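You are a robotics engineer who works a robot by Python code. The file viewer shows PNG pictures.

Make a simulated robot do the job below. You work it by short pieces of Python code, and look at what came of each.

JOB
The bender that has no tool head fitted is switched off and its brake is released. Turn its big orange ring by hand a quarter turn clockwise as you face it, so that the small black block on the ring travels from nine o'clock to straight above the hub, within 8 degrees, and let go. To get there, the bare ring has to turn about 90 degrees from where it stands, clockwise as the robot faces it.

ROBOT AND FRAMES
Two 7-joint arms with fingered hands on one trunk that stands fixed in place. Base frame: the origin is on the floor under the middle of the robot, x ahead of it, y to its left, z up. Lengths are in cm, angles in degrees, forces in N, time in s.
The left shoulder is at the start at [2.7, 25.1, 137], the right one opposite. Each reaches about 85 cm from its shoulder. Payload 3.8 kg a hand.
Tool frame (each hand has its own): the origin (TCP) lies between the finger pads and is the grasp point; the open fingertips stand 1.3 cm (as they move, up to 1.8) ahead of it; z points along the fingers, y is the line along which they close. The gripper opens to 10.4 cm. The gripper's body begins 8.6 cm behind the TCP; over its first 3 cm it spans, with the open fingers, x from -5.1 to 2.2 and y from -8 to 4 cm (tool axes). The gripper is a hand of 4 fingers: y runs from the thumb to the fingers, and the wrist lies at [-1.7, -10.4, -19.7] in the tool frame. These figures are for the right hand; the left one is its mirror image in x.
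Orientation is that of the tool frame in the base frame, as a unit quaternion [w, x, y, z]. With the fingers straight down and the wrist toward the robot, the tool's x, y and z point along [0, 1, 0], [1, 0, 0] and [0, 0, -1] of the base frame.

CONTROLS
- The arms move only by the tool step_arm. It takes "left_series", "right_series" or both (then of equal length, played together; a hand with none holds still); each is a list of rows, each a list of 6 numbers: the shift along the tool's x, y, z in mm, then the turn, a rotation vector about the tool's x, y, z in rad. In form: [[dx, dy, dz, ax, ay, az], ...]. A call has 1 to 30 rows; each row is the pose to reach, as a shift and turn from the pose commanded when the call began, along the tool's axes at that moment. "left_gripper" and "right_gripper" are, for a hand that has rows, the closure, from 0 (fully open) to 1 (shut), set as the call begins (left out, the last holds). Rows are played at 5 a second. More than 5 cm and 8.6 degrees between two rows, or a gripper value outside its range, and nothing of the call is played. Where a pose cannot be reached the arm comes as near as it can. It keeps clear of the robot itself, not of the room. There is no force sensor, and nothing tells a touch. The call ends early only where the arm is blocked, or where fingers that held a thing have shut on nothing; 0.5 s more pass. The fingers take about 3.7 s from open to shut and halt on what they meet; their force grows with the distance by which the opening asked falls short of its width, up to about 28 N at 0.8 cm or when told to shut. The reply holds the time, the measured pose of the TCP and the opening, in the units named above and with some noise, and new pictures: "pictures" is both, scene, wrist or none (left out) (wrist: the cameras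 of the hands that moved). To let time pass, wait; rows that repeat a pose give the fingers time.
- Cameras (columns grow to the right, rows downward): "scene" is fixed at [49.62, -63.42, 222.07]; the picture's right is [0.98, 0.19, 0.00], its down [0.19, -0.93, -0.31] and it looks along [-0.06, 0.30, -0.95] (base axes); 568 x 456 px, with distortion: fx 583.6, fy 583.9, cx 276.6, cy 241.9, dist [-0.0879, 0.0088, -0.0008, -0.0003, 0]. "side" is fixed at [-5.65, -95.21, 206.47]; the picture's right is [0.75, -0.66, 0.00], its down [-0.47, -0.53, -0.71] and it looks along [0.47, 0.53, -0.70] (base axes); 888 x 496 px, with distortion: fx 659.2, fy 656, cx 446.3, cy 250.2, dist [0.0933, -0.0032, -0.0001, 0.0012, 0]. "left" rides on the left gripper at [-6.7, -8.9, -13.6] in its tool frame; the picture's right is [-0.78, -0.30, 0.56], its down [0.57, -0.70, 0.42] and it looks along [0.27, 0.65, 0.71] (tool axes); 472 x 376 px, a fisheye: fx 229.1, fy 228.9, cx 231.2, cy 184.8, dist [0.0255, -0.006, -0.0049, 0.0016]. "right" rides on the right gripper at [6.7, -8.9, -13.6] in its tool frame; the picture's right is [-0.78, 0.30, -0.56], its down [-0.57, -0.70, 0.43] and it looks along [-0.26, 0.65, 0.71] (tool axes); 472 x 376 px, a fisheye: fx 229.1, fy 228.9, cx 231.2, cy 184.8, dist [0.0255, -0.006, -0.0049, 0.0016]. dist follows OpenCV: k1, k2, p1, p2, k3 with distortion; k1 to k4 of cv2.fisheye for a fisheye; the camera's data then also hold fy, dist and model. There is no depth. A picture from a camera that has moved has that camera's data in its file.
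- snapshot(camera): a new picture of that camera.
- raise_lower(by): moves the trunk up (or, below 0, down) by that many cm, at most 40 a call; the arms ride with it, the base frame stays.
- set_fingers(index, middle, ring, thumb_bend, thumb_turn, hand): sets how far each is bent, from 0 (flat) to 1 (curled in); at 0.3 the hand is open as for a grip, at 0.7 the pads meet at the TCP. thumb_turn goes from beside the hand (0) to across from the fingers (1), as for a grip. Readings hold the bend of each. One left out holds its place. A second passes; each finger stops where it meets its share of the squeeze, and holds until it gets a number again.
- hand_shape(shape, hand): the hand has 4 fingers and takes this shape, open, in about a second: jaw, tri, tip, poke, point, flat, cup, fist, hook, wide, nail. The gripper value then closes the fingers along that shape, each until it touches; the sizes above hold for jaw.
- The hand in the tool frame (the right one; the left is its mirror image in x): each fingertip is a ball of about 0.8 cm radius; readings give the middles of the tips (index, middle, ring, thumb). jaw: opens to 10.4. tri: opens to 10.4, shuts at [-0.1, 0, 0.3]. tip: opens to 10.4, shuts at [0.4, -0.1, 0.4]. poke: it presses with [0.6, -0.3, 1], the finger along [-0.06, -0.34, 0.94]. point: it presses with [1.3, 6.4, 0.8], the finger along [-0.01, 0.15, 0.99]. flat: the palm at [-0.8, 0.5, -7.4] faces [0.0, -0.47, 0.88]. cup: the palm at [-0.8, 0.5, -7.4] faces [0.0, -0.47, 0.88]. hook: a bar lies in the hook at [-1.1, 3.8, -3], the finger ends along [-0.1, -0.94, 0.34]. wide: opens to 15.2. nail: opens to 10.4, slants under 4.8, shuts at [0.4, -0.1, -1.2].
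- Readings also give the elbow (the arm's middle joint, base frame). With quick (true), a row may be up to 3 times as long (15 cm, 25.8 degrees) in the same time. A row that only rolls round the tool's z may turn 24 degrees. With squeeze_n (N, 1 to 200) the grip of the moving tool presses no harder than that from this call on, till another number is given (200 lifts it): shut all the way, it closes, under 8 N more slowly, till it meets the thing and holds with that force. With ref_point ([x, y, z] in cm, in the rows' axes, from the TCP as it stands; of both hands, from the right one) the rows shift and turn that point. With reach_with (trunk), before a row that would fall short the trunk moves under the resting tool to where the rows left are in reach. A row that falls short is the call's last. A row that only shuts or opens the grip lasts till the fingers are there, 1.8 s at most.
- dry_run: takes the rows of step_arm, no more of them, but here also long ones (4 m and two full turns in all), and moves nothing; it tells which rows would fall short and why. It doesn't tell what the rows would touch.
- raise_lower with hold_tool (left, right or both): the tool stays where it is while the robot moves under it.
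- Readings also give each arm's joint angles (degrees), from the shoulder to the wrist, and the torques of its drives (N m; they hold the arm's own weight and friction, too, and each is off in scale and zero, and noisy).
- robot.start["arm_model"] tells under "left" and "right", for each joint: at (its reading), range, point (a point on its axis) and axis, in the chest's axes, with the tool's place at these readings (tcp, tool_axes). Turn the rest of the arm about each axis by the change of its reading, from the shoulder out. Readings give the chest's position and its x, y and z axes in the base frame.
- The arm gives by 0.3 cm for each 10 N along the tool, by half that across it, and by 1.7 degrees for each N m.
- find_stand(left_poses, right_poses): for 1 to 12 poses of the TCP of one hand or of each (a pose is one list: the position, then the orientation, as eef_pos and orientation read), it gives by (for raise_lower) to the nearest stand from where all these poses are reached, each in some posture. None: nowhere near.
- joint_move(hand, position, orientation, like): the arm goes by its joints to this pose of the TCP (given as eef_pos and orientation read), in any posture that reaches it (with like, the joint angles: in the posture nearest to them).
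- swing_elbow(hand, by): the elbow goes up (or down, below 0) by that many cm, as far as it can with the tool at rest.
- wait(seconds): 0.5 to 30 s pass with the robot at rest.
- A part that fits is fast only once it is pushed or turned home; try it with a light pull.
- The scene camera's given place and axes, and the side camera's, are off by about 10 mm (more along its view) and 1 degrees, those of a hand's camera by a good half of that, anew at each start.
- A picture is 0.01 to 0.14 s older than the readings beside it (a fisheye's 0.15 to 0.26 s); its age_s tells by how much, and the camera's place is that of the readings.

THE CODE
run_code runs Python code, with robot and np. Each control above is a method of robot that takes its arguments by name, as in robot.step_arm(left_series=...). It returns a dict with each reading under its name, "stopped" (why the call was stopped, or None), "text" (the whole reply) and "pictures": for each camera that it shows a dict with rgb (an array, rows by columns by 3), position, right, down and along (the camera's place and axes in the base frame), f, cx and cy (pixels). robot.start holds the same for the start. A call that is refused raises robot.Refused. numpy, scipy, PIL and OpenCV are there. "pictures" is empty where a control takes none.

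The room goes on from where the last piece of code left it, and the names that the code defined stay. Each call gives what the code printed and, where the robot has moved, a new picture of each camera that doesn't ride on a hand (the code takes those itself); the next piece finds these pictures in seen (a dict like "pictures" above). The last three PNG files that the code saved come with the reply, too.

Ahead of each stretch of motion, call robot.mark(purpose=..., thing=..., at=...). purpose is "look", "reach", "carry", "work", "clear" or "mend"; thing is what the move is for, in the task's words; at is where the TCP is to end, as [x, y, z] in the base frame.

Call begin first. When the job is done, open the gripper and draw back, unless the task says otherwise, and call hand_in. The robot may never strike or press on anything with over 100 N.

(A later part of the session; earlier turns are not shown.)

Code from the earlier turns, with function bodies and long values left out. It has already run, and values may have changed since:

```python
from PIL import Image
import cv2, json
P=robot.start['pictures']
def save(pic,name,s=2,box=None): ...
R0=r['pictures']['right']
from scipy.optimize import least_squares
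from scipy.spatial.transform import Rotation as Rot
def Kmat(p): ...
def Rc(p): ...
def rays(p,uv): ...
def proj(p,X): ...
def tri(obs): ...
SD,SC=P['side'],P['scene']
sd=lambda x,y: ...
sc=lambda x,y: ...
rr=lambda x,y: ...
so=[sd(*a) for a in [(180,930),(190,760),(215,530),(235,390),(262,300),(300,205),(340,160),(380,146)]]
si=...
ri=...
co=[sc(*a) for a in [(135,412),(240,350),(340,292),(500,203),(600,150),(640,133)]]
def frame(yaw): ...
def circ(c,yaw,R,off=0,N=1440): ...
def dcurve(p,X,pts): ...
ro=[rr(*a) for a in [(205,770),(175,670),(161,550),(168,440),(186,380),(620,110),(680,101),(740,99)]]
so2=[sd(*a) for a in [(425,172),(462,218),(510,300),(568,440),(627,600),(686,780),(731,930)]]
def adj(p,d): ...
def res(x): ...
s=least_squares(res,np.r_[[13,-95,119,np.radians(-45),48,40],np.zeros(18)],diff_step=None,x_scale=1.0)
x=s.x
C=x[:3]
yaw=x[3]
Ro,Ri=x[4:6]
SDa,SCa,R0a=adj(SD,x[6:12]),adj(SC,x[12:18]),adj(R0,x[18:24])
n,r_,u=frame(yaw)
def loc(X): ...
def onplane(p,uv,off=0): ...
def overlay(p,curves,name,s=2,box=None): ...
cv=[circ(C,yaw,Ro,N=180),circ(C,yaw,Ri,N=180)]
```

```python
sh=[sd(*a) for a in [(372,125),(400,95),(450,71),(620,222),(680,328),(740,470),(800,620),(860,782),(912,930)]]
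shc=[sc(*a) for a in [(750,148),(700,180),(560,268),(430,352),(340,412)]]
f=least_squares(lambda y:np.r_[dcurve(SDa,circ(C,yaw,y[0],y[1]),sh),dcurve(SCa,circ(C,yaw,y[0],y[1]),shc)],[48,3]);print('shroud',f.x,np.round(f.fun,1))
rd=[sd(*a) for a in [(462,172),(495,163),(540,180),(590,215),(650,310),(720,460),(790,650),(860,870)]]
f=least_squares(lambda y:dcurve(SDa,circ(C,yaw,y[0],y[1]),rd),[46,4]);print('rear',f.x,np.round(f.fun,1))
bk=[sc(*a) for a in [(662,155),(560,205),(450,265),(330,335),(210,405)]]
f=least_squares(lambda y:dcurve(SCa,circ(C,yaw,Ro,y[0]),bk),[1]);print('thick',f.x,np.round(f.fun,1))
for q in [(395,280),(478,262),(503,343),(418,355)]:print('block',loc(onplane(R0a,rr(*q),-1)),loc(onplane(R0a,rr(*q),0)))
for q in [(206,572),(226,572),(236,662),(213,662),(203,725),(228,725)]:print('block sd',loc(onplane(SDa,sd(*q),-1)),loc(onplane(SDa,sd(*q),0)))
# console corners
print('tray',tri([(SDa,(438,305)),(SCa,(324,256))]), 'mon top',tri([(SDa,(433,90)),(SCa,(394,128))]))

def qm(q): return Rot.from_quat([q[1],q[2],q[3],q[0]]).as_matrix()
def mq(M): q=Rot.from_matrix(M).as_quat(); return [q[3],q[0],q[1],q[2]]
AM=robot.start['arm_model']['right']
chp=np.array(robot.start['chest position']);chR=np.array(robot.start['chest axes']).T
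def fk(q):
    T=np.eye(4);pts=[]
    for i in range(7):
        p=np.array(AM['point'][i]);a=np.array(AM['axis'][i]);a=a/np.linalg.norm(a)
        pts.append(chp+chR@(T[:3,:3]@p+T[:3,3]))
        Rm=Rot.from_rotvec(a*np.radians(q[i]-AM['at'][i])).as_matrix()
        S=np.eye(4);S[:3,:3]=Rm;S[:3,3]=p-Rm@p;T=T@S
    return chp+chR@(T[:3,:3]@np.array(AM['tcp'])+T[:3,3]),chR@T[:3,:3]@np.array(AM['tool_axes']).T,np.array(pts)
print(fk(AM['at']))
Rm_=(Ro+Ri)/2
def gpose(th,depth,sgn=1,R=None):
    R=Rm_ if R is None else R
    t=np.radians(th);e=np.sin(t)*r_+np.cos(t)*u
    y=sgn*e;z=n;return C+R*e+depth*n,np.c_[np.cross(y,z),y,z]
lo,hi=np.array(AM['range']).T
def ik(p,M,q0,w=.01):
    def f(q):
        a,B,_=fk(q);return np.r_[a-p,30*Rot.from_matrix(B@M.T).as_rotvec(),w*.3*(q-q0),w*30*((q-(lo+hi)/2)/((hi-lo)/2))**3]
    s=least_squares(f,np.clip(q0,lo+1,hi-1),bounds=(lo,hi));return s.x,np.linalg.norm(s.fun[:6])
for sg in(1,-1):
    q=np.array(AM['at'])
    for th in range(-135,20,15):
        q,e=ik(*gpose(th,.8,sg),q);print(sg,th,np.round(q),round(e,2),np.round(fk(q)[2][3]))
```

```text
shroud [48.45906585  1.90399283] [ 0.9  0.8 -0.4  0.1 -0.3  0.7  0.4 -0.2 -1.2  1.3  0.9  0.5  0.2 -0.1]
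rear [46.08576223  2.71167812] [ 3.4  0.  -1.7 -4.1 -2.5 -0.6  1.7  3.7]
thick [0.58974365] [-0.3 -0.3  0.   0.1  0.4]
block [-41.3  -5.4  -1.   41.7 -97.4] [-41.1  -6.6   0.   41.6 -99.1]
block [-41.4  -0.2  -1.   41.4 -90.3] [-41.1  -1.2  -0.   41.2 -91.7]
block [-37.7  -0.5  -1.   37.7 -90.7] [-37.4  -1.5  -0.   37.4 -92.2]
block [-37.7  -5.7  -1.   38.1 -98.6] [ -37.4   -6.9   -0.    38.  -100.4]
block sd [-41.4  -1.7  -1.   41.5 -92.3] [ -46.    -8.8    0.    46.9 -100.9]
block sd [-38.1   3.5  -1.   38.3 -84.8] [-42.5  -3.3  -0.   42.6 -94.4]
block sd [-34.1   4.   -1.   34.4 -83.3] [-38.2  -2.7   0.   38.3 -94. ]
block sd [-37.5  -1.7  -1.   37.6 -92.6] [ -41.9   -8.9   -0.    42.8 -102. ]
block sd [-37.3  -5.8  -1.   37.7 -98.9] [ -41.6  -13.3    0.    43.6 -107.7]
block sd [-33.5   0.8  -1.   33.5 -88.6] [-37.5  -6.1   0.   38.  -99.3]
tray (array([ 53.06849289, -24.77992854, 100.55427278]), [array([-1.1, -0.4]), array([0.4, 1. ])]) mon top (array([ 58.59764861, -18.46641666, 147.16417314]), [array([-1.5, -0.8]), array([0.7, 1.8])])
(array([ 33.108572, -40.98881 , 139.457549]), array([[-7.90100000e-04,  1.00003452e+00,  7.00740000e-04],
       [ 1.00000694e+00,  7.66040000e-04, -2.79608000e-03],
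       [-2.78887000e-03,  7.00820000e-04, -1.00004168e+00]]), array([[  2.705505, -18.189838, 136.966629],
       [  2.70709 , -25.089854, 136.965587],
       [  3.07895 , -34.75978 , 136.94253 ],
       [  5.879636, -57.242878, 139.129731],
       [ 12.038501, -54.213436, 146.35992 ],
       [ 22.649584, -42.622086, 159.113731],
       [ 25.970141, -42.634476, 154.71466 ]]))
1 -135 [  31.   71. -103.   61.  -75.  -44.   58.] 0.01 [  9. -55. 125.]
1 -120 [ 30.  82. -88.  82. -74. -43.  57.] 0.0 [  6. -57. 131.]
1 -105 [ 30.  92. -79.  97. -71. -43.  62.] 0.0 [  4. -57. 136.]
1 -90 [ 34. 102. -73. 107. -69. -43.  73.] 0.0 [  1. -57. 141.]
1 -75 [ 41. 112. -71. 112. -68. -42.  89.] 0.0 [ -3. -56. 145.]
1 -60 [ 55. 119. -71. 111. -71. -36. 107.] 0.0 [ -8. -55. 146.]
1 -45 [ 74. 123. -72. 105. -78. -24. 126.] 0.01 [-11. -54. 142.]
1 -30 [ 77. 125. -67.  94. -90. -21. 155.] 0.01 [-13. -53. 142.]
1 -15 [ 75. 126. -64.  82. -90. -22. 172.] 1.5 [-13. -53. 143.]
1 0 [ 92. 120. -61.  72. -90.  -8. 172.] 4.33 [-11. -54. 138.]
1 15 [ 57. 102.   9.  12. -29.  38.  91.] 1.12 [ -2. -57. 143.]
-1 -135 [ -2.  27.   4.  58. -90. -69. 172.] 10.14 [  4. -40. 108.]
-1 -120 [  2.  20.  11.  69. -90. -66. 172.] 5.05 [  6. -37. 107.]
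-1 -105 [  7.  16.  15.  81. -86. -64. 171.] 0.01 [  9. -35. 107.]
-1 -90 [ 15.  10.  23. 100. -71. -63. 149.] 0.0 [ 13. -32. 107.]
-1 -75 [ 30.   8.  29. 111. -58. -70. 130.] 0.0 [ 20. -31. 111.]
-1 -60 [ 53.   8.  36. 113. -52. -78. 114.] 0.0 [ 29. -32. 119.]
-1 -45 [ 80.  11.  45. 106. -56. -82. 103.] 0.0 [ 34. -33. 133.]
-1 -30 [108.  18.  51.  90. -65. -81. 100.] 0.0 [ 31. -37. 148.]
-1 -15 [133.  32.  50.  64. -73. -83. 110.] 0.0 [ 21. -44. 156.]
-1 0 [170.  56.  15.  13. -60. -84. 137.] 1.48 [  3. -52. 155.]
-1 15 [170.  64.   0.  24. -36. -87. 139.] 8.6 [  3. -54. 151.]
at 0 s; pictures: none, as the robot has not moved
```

```python
from scipy.spatial.transform import Slerp
def rows(p0,M0,poses):
    return [list(map(float,np.r_[10*M0.T@(p-p0),Rot.from_matrix(M0.T@M).as_rotvec()])) for p,M in poses]
def interp(a,b,N,ease=False):
    sl=Slerp([0,1],Rot.from_matrix([a[1],b[1]]));ts=np.arange(1,N+1)/N
    if ease: ts=0.5*ts+0.5*(1-np.cos(np.pi*ts))/2
    return [(a[0]+(b[0]-a[0])*t,sl(min(t,1)).as_matrix()) for t in ts]
cur=(np.array(robot.start['right_eef_pos']),qm(robot.start['right_orientation']))
for sg,t0 in((1,-115),(1,-125),(-1,-108)):
    pre=gpose(t0,-10,sg);print(sg,t0,pre[0],np.degrees(Rot.from_matrix(cur[1].T@pre[1]).magnitude()))
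    ps=interp(cur,pre,14)+[gpose(t0,0,sg)]+[gpose(t0+a,0,sg) for a in np.linspace(7,95,14)]+[gpose(t0+95,-10,sg)]
    d=robot.dry_run(right_series=rows(*cur,ps));print(d['text'])
    q=np.array(AM['at'])
    for i,pp in enumerate(ps):
        q,e=ik(*pp,q)
        if i%2==1: print(i,np.round(q),round(e,1),loc(fk(q)[2][3]),np.round(fk(q)[2][5]))
q=np.array([30,88,-82,92,108,43,-120.])
for th in range(-115,-10,15):
    q,e=ik(*gpose(th,0,1),q);print(th,np.round(q),round(e,2),loc(fk(q)[2][3]))
```

```text
1 -115 [ 34.7473632  -58.88089852 101.60141722] 109.2153399536508
right hand would fall short: row 6, 7, 8, 9 (row 6: joint 4 at its end (1 is at the shoulder); short by 1.0 cm and 3.0 degrees; another posture of the arm reaches the last pose; with reach_with the robot looks for a place from which the rows are in reach)
right fingertips at the last pose, as now bent (base frame): [[20.1, -73.6, 164.4], [18.6, -75.2, 165.3], [16.7, -76.5, 166.0], [16.3, -77.1, 153.7]]
1 [ 71. 100. -36. 132.  88. -83.  22.] 0.0 [-14.9  21.1 -36.   25.9 -35.1] [ 22. -42. 153.]
3 [ 65. 110. -46. 139.  75. -66.  15.] 0.0 [-12.5  23.5 -39.9  26.6 -28.1] [ 22. -42. 147.]
5 [ 64. 114. -63. 144.  51. -54.  13.] 0.1 [-11.7  23.7 -41.4  26.4 -26.3] [ 20. -42. 140.]
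7 [ 59. 114. -80. 144.  17. -46.  19.] 0.0 [-11.8  23.5 -41.2  26.3 -26.7] [ 19. -43. 132.]
9 [ 48. 110. -89. 138. -21. -46.  33.] 0.0 [-13.4  23.  -38.5  26.6 -30.1] [ 17. -45. 124.]
11 [ 30. 101. -87. 125. -48. -53.  43.] 0.0 [-15.8  20.4 -34.8  25.9 -37.8] [ 16. -48. 116.]
13 [ 15.  91. -82. 108. -66. -59.  45.] 0.0 [-17.5  15.2 -33.1  23.2 -49. ] [ 15. -51. 108.]
15 [ 18.  91. -70.  96. -71. -44.  59.] 0.0 [-18.   15.5 -32.6  23.8 -49.3] [ 23. -57. 111.]
17 [ 20. 101. -65. 106. -68. -47.  69.] 0.0 [-17.   21.  -33.7  27.  -39. ] [ 23. -57. 119.]
19 [ 28. 110. -65. 113. -67. -48.  83.] 0.0 [-15.6  25.8 -36.6  30.2 -31.1] [ 23. -57. 126.]
21 [ 44. 118. -69. 114. -68. -42.  98.] 0.0 [-13.   27.5 -41.1  30.4 -25.4] [ 21. -59. 133.]
23 [ 66. 122. -74. 111. -72. -30. 112.] 0.0 [-10.1  24.4 -45.4  26.4 -22.5] [ 18. -62. 140.]
25 [ 93. 122. -77. 104. -83. -12. 128.] 0.0 [ -8.9  17.6 -46.6  19.7 -26.8] [ 14. -66. 145.]
27 [ 80. 126. -67.  93. -95. -19. 161.] 0.0 [ -8.7  21.8 -48.3  23.4 -21.7] [ 10. -70. 149.]
29 [ 87. 142. -67. 105. -95. -16. 171.] 0.0 [ -7.5  20.4 -57.7  21.7 -20.1] [  0. -66. 150.]
1 -125 [ 32.14652125 -61.49357271  95.2161736 ] 114.41300624781562
every row is in reach
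right fingertips at the last pose, as now bent (base frame): [[25.4, -68.3, 160.7], [24.1, -69.7, 161.9], [22.3, -70.9, 163.0], [20.3, -73.1, 151.0]]
1 [ 70. 102. -37. 132.  89. -81.  20.] 0.0 [-14.4  21.5 -36.7  25.8 -33.8] [ 23. -43. 153.]
3 [ 65. 112. -50. 140.  74. -64.  11.] 0.0 [-12.2  23.6 -40.5  26.5 -27.4] [ 21. -43. 145.]
5 [ 63. 115. -68. 143.  48. -52.   9.] 0.0 [-11.6  23.8 -41.8  26.4 -25.9] [ 20. -43. 137.]
7 [ 56. 114. -84. 141.  12. -44.  17.] 0.0 [-12.1  23.6 -40.7  26.5 -27.2] [ 18. -45. 129.]
9 [ 41. 107. -90. 133. -25. -46.  32.] 0.0 [-14.3  22.4 -37.1  26.6 -32.5] [ 17. -46. 120.]
11 [ 22.  96. -86. 118. -50. -53.  40.] 0.0 [-16.7  18.1 -33.7  24.7 -42.7] [ 15. -49. 111.]
13 [  8.  84. -80.  97. -67. -57.  41.] 0.0 [-18.1  11.4 -33.2  21.4 -57.7] [ 13. -53. 103.]
15 [ 14.  84. -70.  86. -74. -42.  55.] 0.0 [-18.9  11.6 -32.5  22.1 -58.4] [ 21. -59. 106.]
17 [ 14.  93. -64.  99. -70. -45.  62.] 0.0 [-17.8  17.  -32.7  24.6 -46.3] [ 23. -57. 113.]
19 [ 18. 104. -62. 108. -67. -48.  73.] 0.0 [-16.9  22.6 -34.1  28.3 -36.7] [ 23. -57. 121.]
21 [ 30. 113. -65. 114. -67. -48.  88.] 0.0 [-15.3  27.  -37.5  31.  -29.5] [ 23. -57. 128.]
23 [ 48. 120. -70. 114. -69. -40. 102.] 0.0 [-12.3  27.4 -42.3  30.  -24.2] [ 21. -59. 135.]
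25 [ 73. 122. -74. 110. -74. -26. 116.] 0.0 [ -9.5  22.9 -46.1  24.8 -22.5] [ 17. -63. 141.]
27 [ 93. 123. -74. 101. -88. -12. 137.] 0.0 [ -8.8  17.9 -46.9  19.9 -26.2] [ 13. -67. 146.]
29 [102. 137. -70. 115. -70.  -4. 128.] 0.0 [ -7.5  14.3 -55.1  16.1 -27.7] [  4. -62. 148.]
-1 -108 [ 36.08272412 -57.53946252 106.40653472] 136.6251785243356
right hand would fall short: row 4, 5, 6, 7, 8, 9, 10, 11, 12, 13, 14, 15, 16, 17, 18, 19, 20, 21, 22, 23, 24, 25, 28, 29, 30 (row 4: joint 4 at its end (1 is at the shoulder); short by 2.7 cm and 10.0 degrees; another posture of the arm reaches the last pose; with reach_with the robot looks for a place from which the rows are in reach)
right fingertips at the last pose, as now bent (base frame): [[12.6, -81.1, 155.3], [14.2, -79.6, 154.7], [15.6, -77.7, 154.2], [15.2, -78.2, 166.6]]
1 [ 81. 111. -49. 137.  84. -68.  48.] 0.0 [-11.4  21.  -41.2  23.9 -28.5] [ 19. -43. 151.]
3 [ 87. 121. -73. 144.  56. -51.  69.] 1.8 [ -9.2  19.3 -45.8  21.3 -25.4] [ 17. -45. 143.]
5 [  94.  123. -103.  144.    5.  -45.  108.] 3.7 [ -8.8  16.1 -47.   18.3 -28.5] [ 16. -45. 132.]
7 [  77.  107. -118.  144.  -35.  -80.  150.] 1.1 [-12.2  17.9 -39.4  21.6 -34.3] [ 16. -41. 123.]
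9 [  44.   88.  -97.  133.  -37. -110.  172.] 0.0 [-18.6  14.4 -32.2  23.5 -52.2] [ 19. -38. 115.]
11 [-24.  42.  -6. 117. -66. -88. 158.] 0.0 [ -19.3   -5.7  -46.8   20.2 -106.5] [ 23. -37. 108.]
13 [-10.  14.   8.  97. -87. -75. 171.] 0.0 [ -31.6  -13.7  -53.2   34.5 -113.4] [ 29. -37. 102.]
15 [  8.  12.  19.  89. -84. -62. 165.] 0.0 [ -38.9  -13.4  -46.7   41.1 -109. ] [ 37. -43. 108.]
17 [ 17.   7.  25. 105. -70. -62. 145.] 0.0 [ -44.   -12.5  -45.1   45.8 -105.8] [ 38. -42. 120.]
19 [ 31.   6.  30. 114. -58. -70. 127.] 0.0 [ -49.2   -8.7  -40.1   50.  -100.1] [ 37. -43. 132.]
21 [ 53.   6.  37. 115. -53. -78. 112.] 0.0 [-54.5  -0.4 -34.   54.5 -90.4] [ 34. -46. 144.]
23 [ 79.   8.  46. 109. -57. -80. 100.] 0.0 [-57.4  13.  -29.8  58.8 -77.2] [ 29. -51. 154.]
25 [107.  12.  54.  96. -67. -77.  96.] 0.0 [-54.   27.5 -29.3  60.6 -63. ] [ 22. -58. 163.]
27 [129.  24.  55.  76. -77. -79. 103.] 0.0 [-44.2  36.3 -30.6  57.2 -50.6] [ 15. -65. 169.]
29 [141.  23.  49.  83. -83. -88.  95.] 0.0 [-41.3  40.9 -34.2  58.1 -45.3] [  3. -63. 170.]
-115 [  24.   86.  -79.   89.  108.   43. -124.] 0.0 [-18.8  13.  -32.2  22.8 -55.4]
-100 [  25.   96.  -73.  103.  111.   45. -116.] 0.0 [-17.1  18.4 -33.3  25.2 -42.9]
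-85 [  31.  107.  -69.  111.  113.   46. -102.] 0.0 [-15.6  23.8 -35.9  28.4 -33.2]
-70 [ 42. 117. -69. 114. 112.  43. -85.] 0.0 [-13.4  27.2 -40.2  30.3 -26.3]
-55 [ 57. 123. -70. 112. 109.  36. -66.] 0.0 [-10.9  26.8 -45.   28.9 -22.1]
-40 [ 74. 125. -70. 104. 100.  24. -45.] 0.0 [ -9.1  23.4 -47.7  25.1 -21.2]
-25 [ 79. 126. -66.  91.  84.  20. -15.] 0.0 [ -8.7  22.2 -48.5  23.8 -21.4]
at 0 s; pictures: scene, side
```

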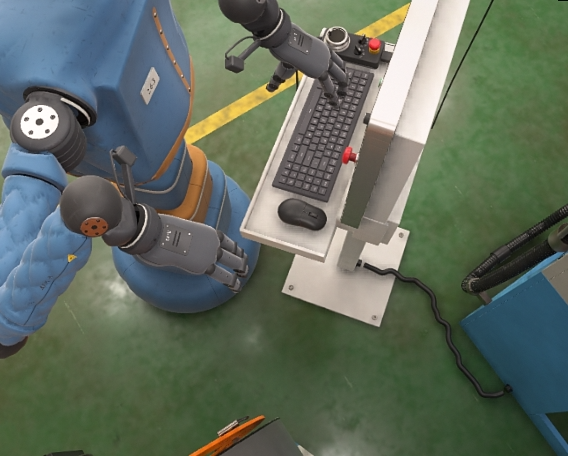

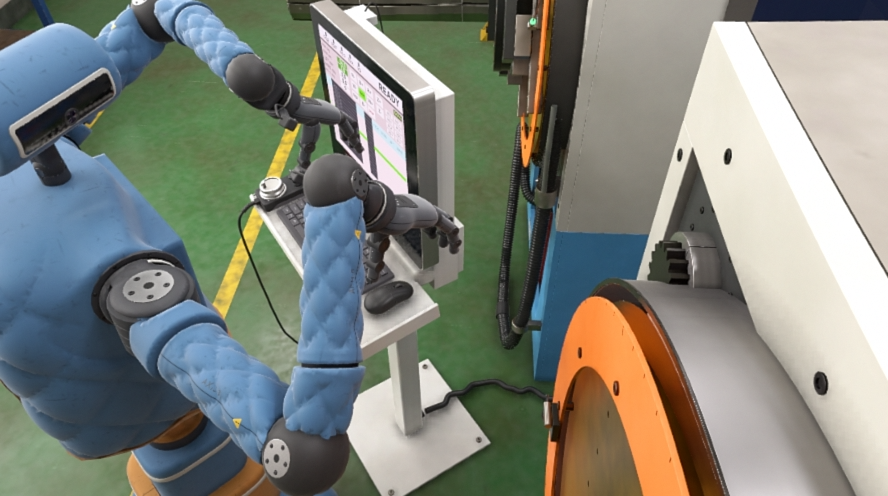

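```python
save(SC,'scene.png',8,(20,426,130,456))
hb=[rr(*a) for a in [(495,755),(520,718),(560,692),(610,677),(670,673),(750,681),(830,702),(910,735),(985,775)]]
f=least_squares(lambda y:dcurve(R0a,circ(C,yaw,y[0],y[1]),hb),[14,0]);print('hub',f.x,np.round(f.fun,1))
for q in [(44,455),(47,452),(60,451),(78,451),(84,453),(86,455)]:
    d=rays(SCa,q)[0];ts=np.linspace(60,140,400);L=np.array([loc(SCa['position']+t*d) for t in ts]);print(q,L[np.argmin(L[:,3])])
overlay(R0a,[circ(C,yaw,14,o,N=90) for o in (3,-5,-15)],'r.png',3)
overlay(SDa,[circ(C,yaw,14,o,N=90) for o in (-15,-25,-35)],'side.png',1)
```

```text
hub [18.84234393  2.13093829] [-0.1 -0.   0.1  0.1  0.  -0.1 -0.1  0.2 -0.1]
(44, 455) [ -10.2   -3.3  -15.4   10.7 -107.9]
(47, 452) [ -11.1   -2.7  -15.4   11.4 -103.8]
(60, 451) [ -13.2   -2.5  -14.3   13.4 -100.8]
(78, 451) [ -15.8   -2.9  -12.7   16.  -100.5]
(84, 453) [ -16.5   -3.   -11.8   16.7 -100.4]
(86, 455) [ -16.5   -3.3  -11.4   16.8 -101.4]
at 0 s; pictures: scene.png, r.png, side.png
```

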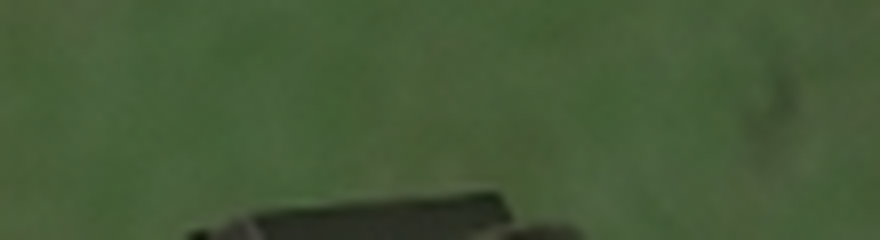

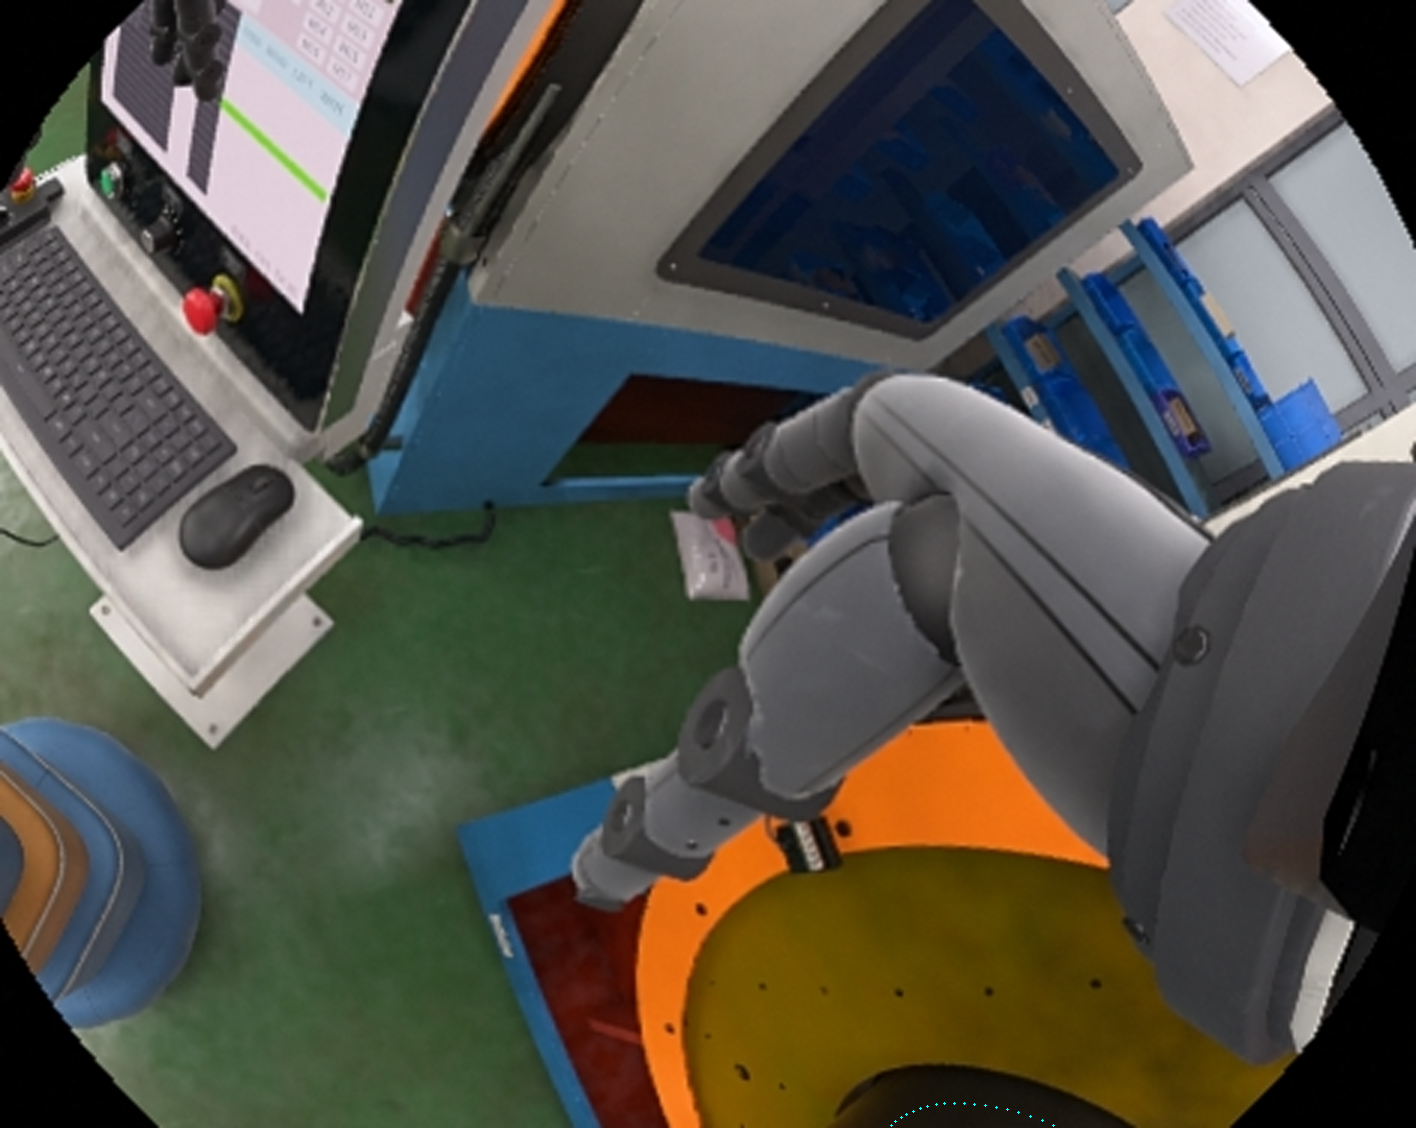

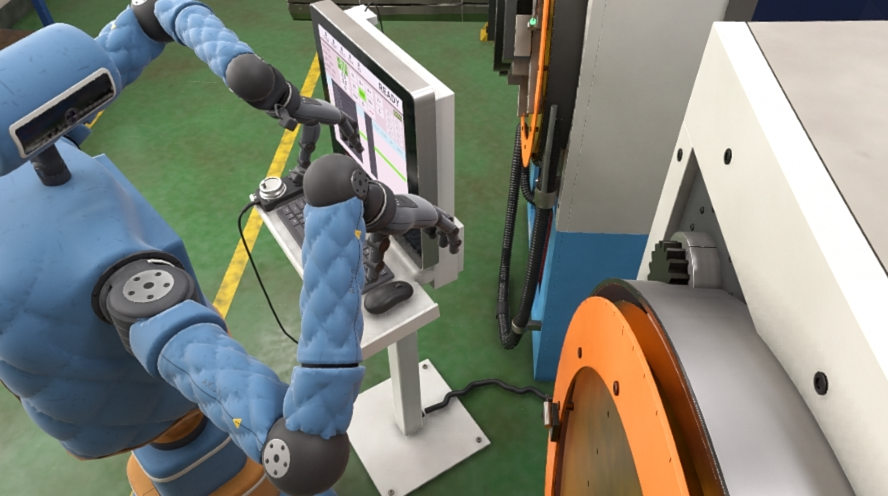

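```python
T0=-123
pre=gpose(T0,-6.5,1)
N=18
ps=interp(cur,pre,N,ease=True)
bulge=np.array([3.0,-1.5,0])
ps=[(p+bulge*np.sin(np.pi*(i+1)/N),M) for i,(p,M) in enumerate(ps)]
box=np.array([[a,b,c] for a in(-5.1,2.5) for b in(-7,7.5) for c in(-13,1.8)])
print('max n',[max(loc(p+M@b)[2] for b in box) for p,M in ps]); print('max y',max((p+M@b)[1] for p,M in ps for b in list(box)+[np.array([6.7,-8.9,-13.6])]))
d=robot.dry_run(right_series=rows(*cur,ps+[gpose(T0,0,1)]+[gpose(T0+a,0,1) for a in np.linspace(9.5,95,10)]+[gpose(T0+95,-10,1)]));print(d['text'])
def show(r):
    for k in('stopped','clock','right_eef_pos','right_finger_gap','right_bend','right_fingertips','right_joint angles','right_joint torques','right_elbow','left_eef_pos','chest position'):print(k,r.get(k))
    print('tcp loc',loc(r['right_eef_pos']),'elbow',loc(r['right_elbow']))
if 'every row' in d['text']:
    robot.mark(purpose='reach',thing='big orange ring',at=[float(v) for v in pre[0]])
    r1=robot.step_arm(right_series=rows(*cur,ps),right_gripper=0,pictures='wrist');show(r1);cur=pre
    R1=robot.snapshot(camera='right')['pictures']['right']
    overlay(R1,[circ(C,yaw,Ro,N=360),circ(C,yaw,Ri,N=360)],'r.png',3)
```

```text
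max n [np.float64(-13.3), np.float64(-12.1), np.float64(-10.9), np.float64(-9.7), np.float64(-8.5), np.float64(-7.4), np.float64(-6.5), np.float64(-5.6), np.float64(-5.0), np.float64(-4.4), np.float64(-4.1), np.float64(-3.8), np.float64(-3.8), np.float64(-3.8), np.float64(-3.9), np.float64(-4.1), np.float64(-4.4), np.float64(-4.7)]
max y -35.058594775086874
every row is in reach
right fingertips at the last pose, as now bent (base frame): [[24.4, -69.3, 161.5], [23.0, -70.8, 162.7], [21.2, -72.0, 163.7], [19.5, -73.9, 151.6]]
stopped None
clock 4.8
right_eef_pos [34.96, -63.39, 96.65]
right_finger_gap 10.39
right_bend [0.3, 0.3, 0.3, 0.3, 0.98]
right_fingertips [[1.19, 5.82, 0.27], [-1.07, 6.07, 0.43], [-3.44, 5.99, -0.04], [0.02, -6.0, 0.16]]
right_joint angles [51.8, 85.2, -122.2, 95.6, -66.0, -56.0, 46.4]
right_joint torques [6.7, 11.46, 3.56, -0.03, -0.39, -0.7, -0.09]
right_elbow [5.82, -56.94, 132.06]
left_eef_pos [42.85, -6.44, 132.82]
chest position [1.06, -0.25, 136.91]
tcp loc [ -35.3  -22.8   -6.7   42.  -122.9] elbow [-19.3  12.6 -31.9  23.  -56.9]
at 5 s; pictures: scene, side, r.png
```

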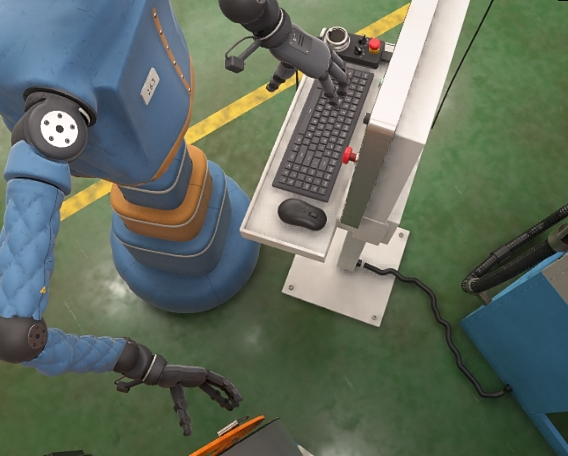

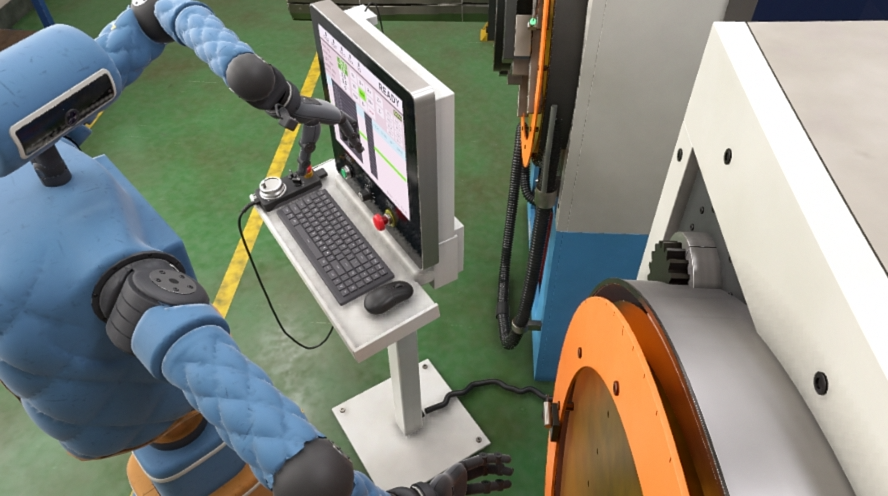

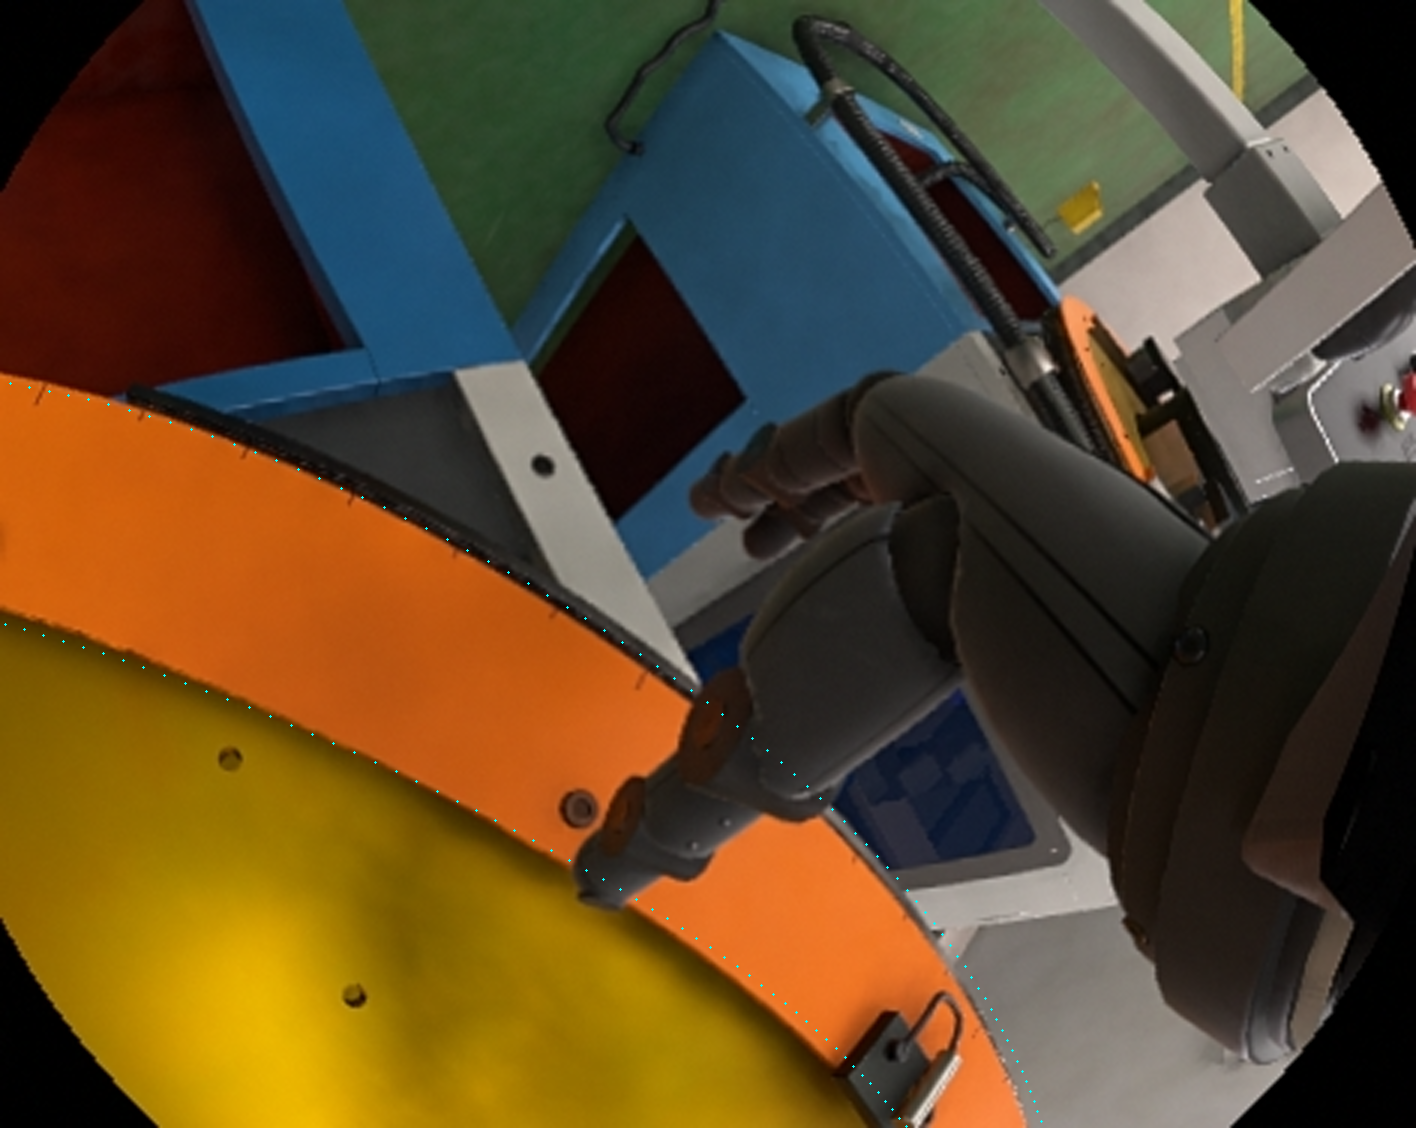

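```python
S1=dict(seen)
def tips(r): return np.array(r['right_eef_pos'])+np.array(r['right_fingertips'])@qm(r['right_orientation']).T
tp=tips(r1)
print([loc(t) for t in tp])
print('scene',(proj(SCa,tp)-[160,360]+.5)*10-.5);print('side',(proj(SDa,tp)-[440,436]+.5)*10-.5);print('hand',(proj(R1,tp)+.5)*3-.5)
save(S1['scene'],'scene.png',10,(160,360,290,456));save(S1['side'],'side.png',10,(440,436,570,496));save(R1,'r.png',3)
print(Rot.from_matrix(pre[1].T@qm(r1['right_orientation'])).as_rotvec(degrees=True),pre[0])
```

```text
[array([ -39.5,  -27. ,   -6.4,   47.9, -124.3]), array([ -41. ,  -25.2,   -6.2,   48.1, -121.7]), array([ -42.2,  -23.2,   -6.7,   48.2, -118.8]), array([ -30.3,  -19.6,   -6.5,   36. , -122.9])]
scene [[644.60712218 513.27730955]
 [699.3194262  478.3440893 ]
 [729.68862742 422.09310776]
 [222.89895216 754.95883225]]
side [[679.97833083 539.31438699]
 [692.96625613 414.67648017]
 [671.56337268 292.04297058]
 [710.99295595 884.54656771]]
hand [[718.55056693 517.4698284 ]
 [771.74228458 556.24508445]
 [833.63502    593.47166312]
 [611.60555391 911.98168622]]
[-0.10600693  0.26700138 -0.10322138] [ 35.20946381 -63.37771505  96.44017063]
at 5 s; pictures: scene.png, side.png, r.png
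```

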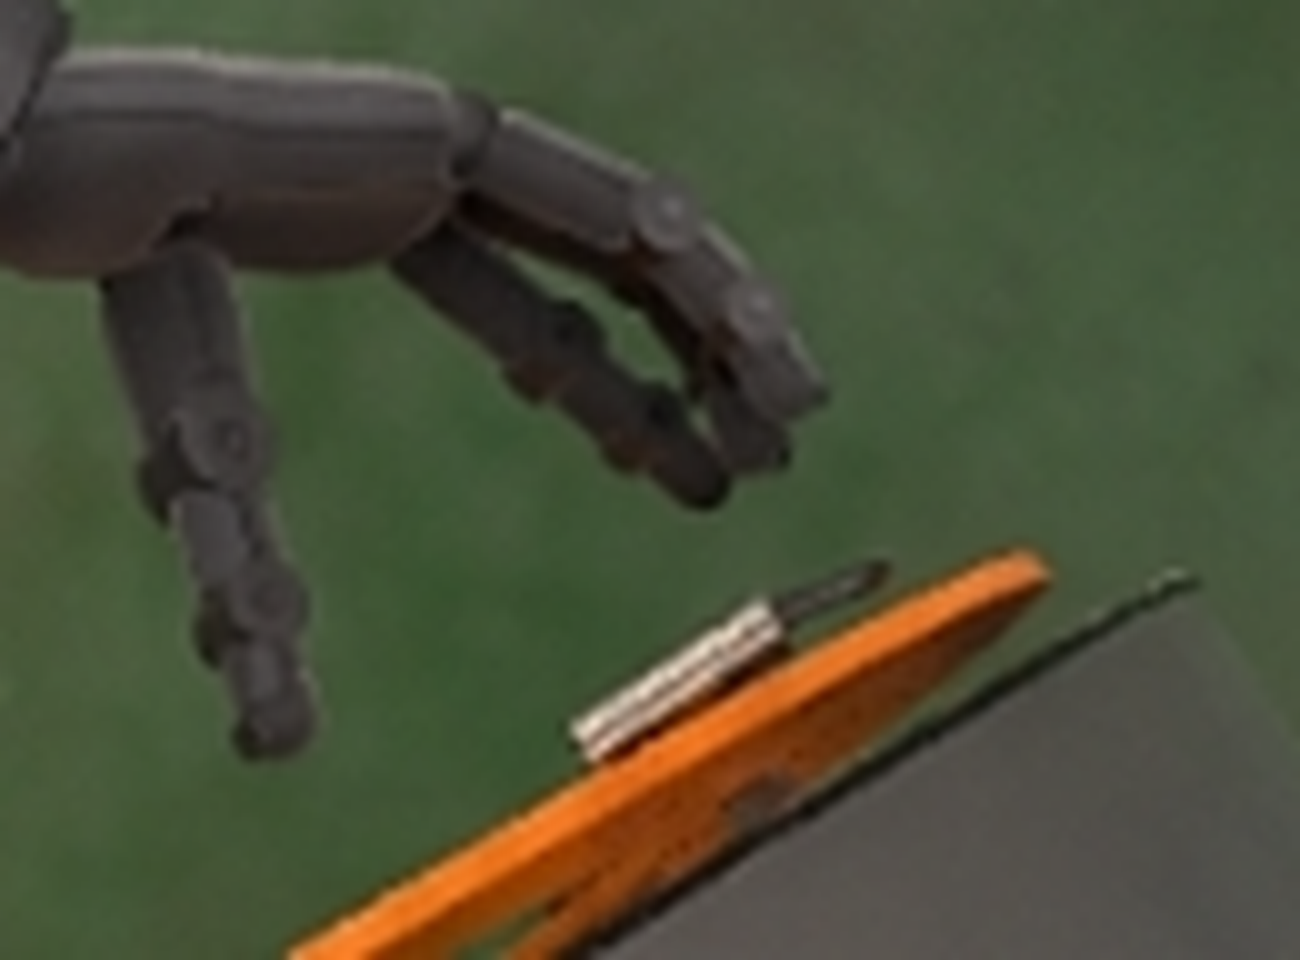

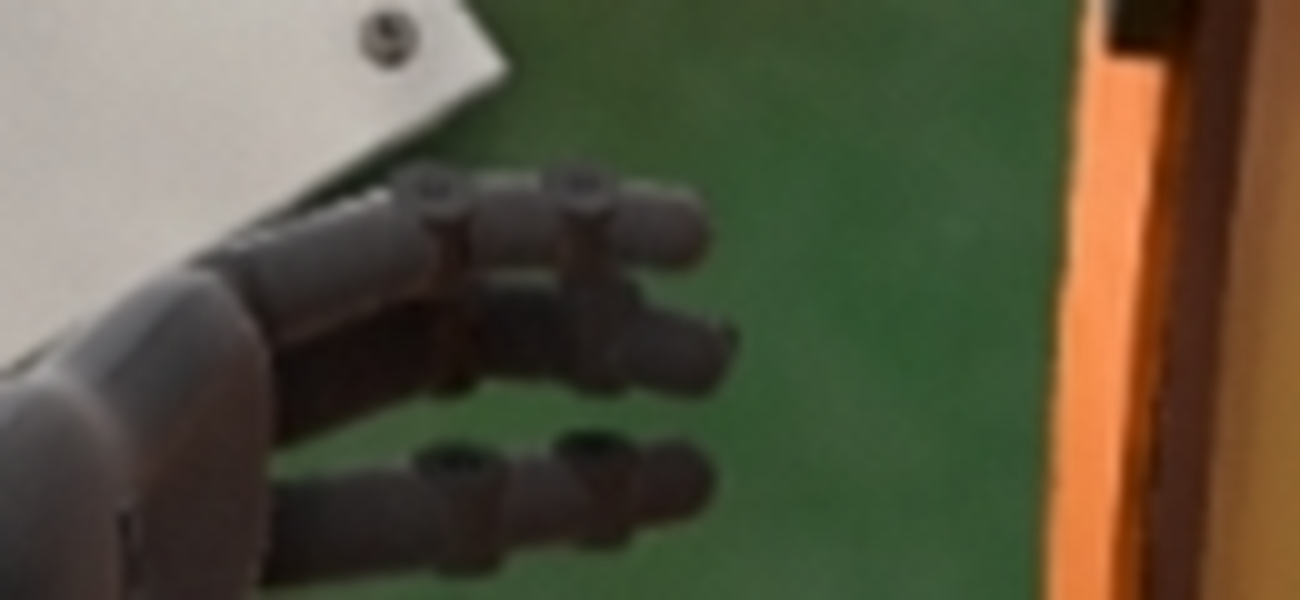

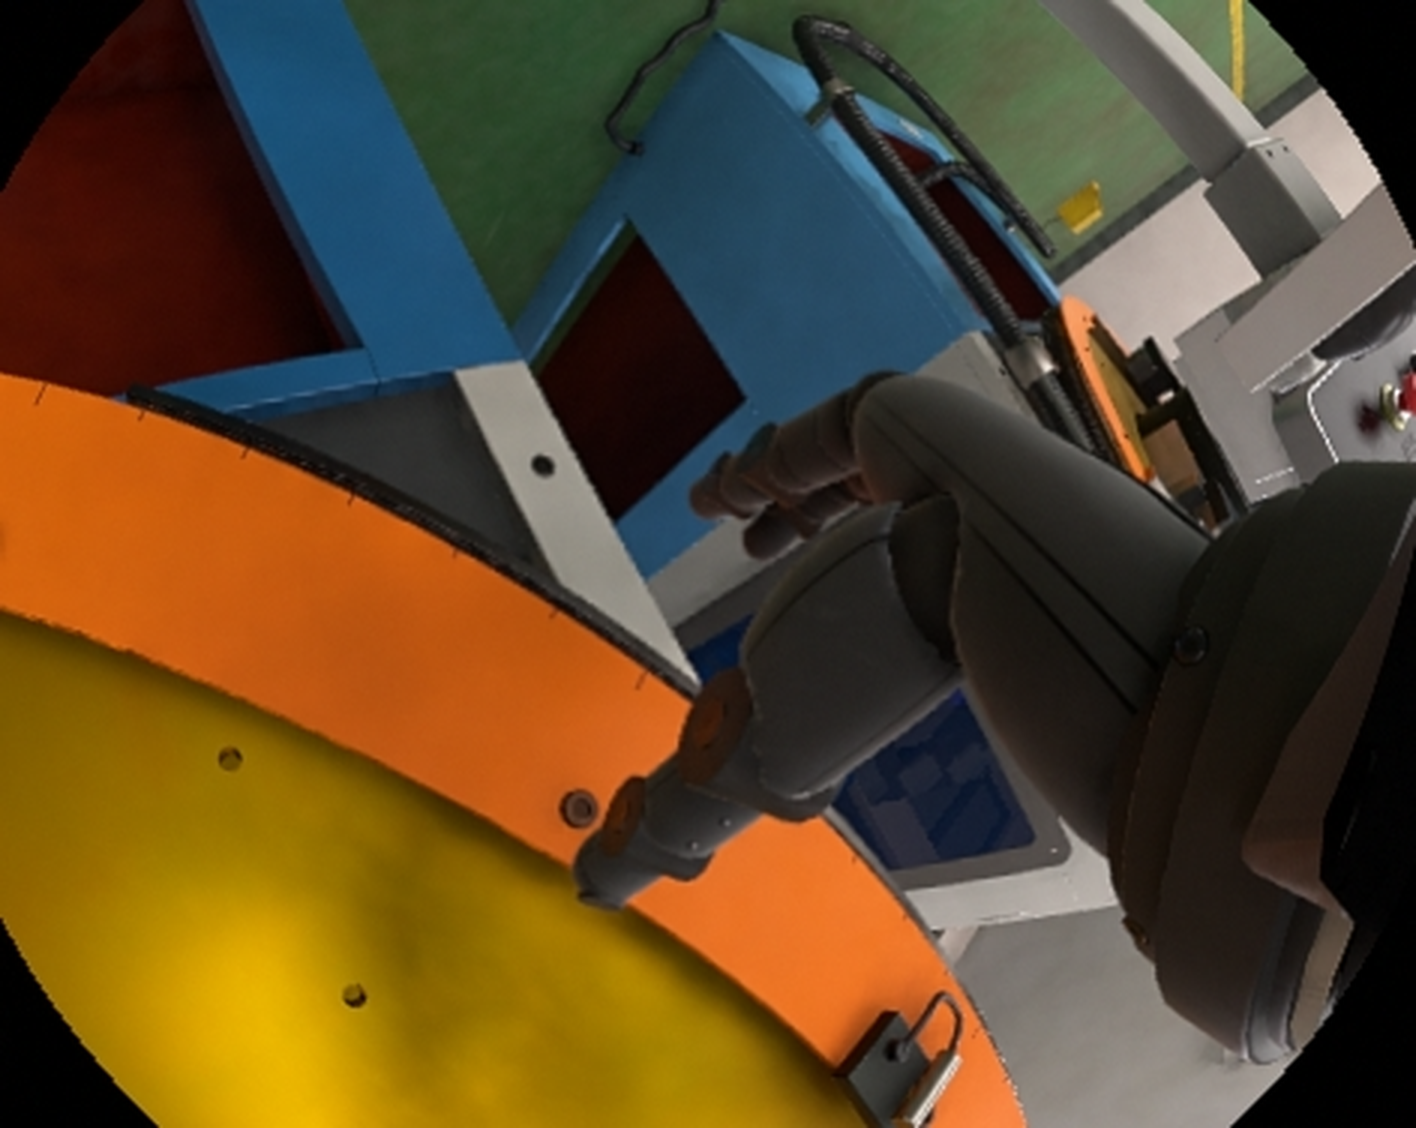

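```python
st=robot.start
tp0=tips(st); tl0=np.array(st['left_eef_pos'])+np.array(st['left_fingertips'])@qm(st['left_orientation']).T
print('scene R',np.round((proj(SCa,tp0)-[190,70]+.5)*6-.5),'L',np.round((proj(SCa,tl0)-[190,70]+.5)*6-.5))
print('side R',np.round((proj(SDa,tp0)-[280,110]+.5)*6-.5),'L',np.round((proj(SDa,tl0)-[280,110]+.5)*6-.5))
g=lambda p:(255*(p['rgb']/255.)**.6).astype(np.uint8)
save(g(SC),'scene.png',6,(190,70,370,300));save(g(SD),'side.png',6,(280,110,480,300))
```

```text
scene R [[ 282. 1143.]
 [ 272. 1233.]
 [ 243. 1325.]
 [-192. 1095.]] L [[850. 230.]
 [869. 167.]
 [879.  91.]
 [462. 122.]]
side R [[ 905.  782.]
 [ 973.  828.]
 [1038.  870.]
 [ 553. 1039.]] L [[458. 272.]
 [420. 240.]
 [372. 197.]
 [113. 407.]]
at 5 s; pictures: scene.png, side.png
```

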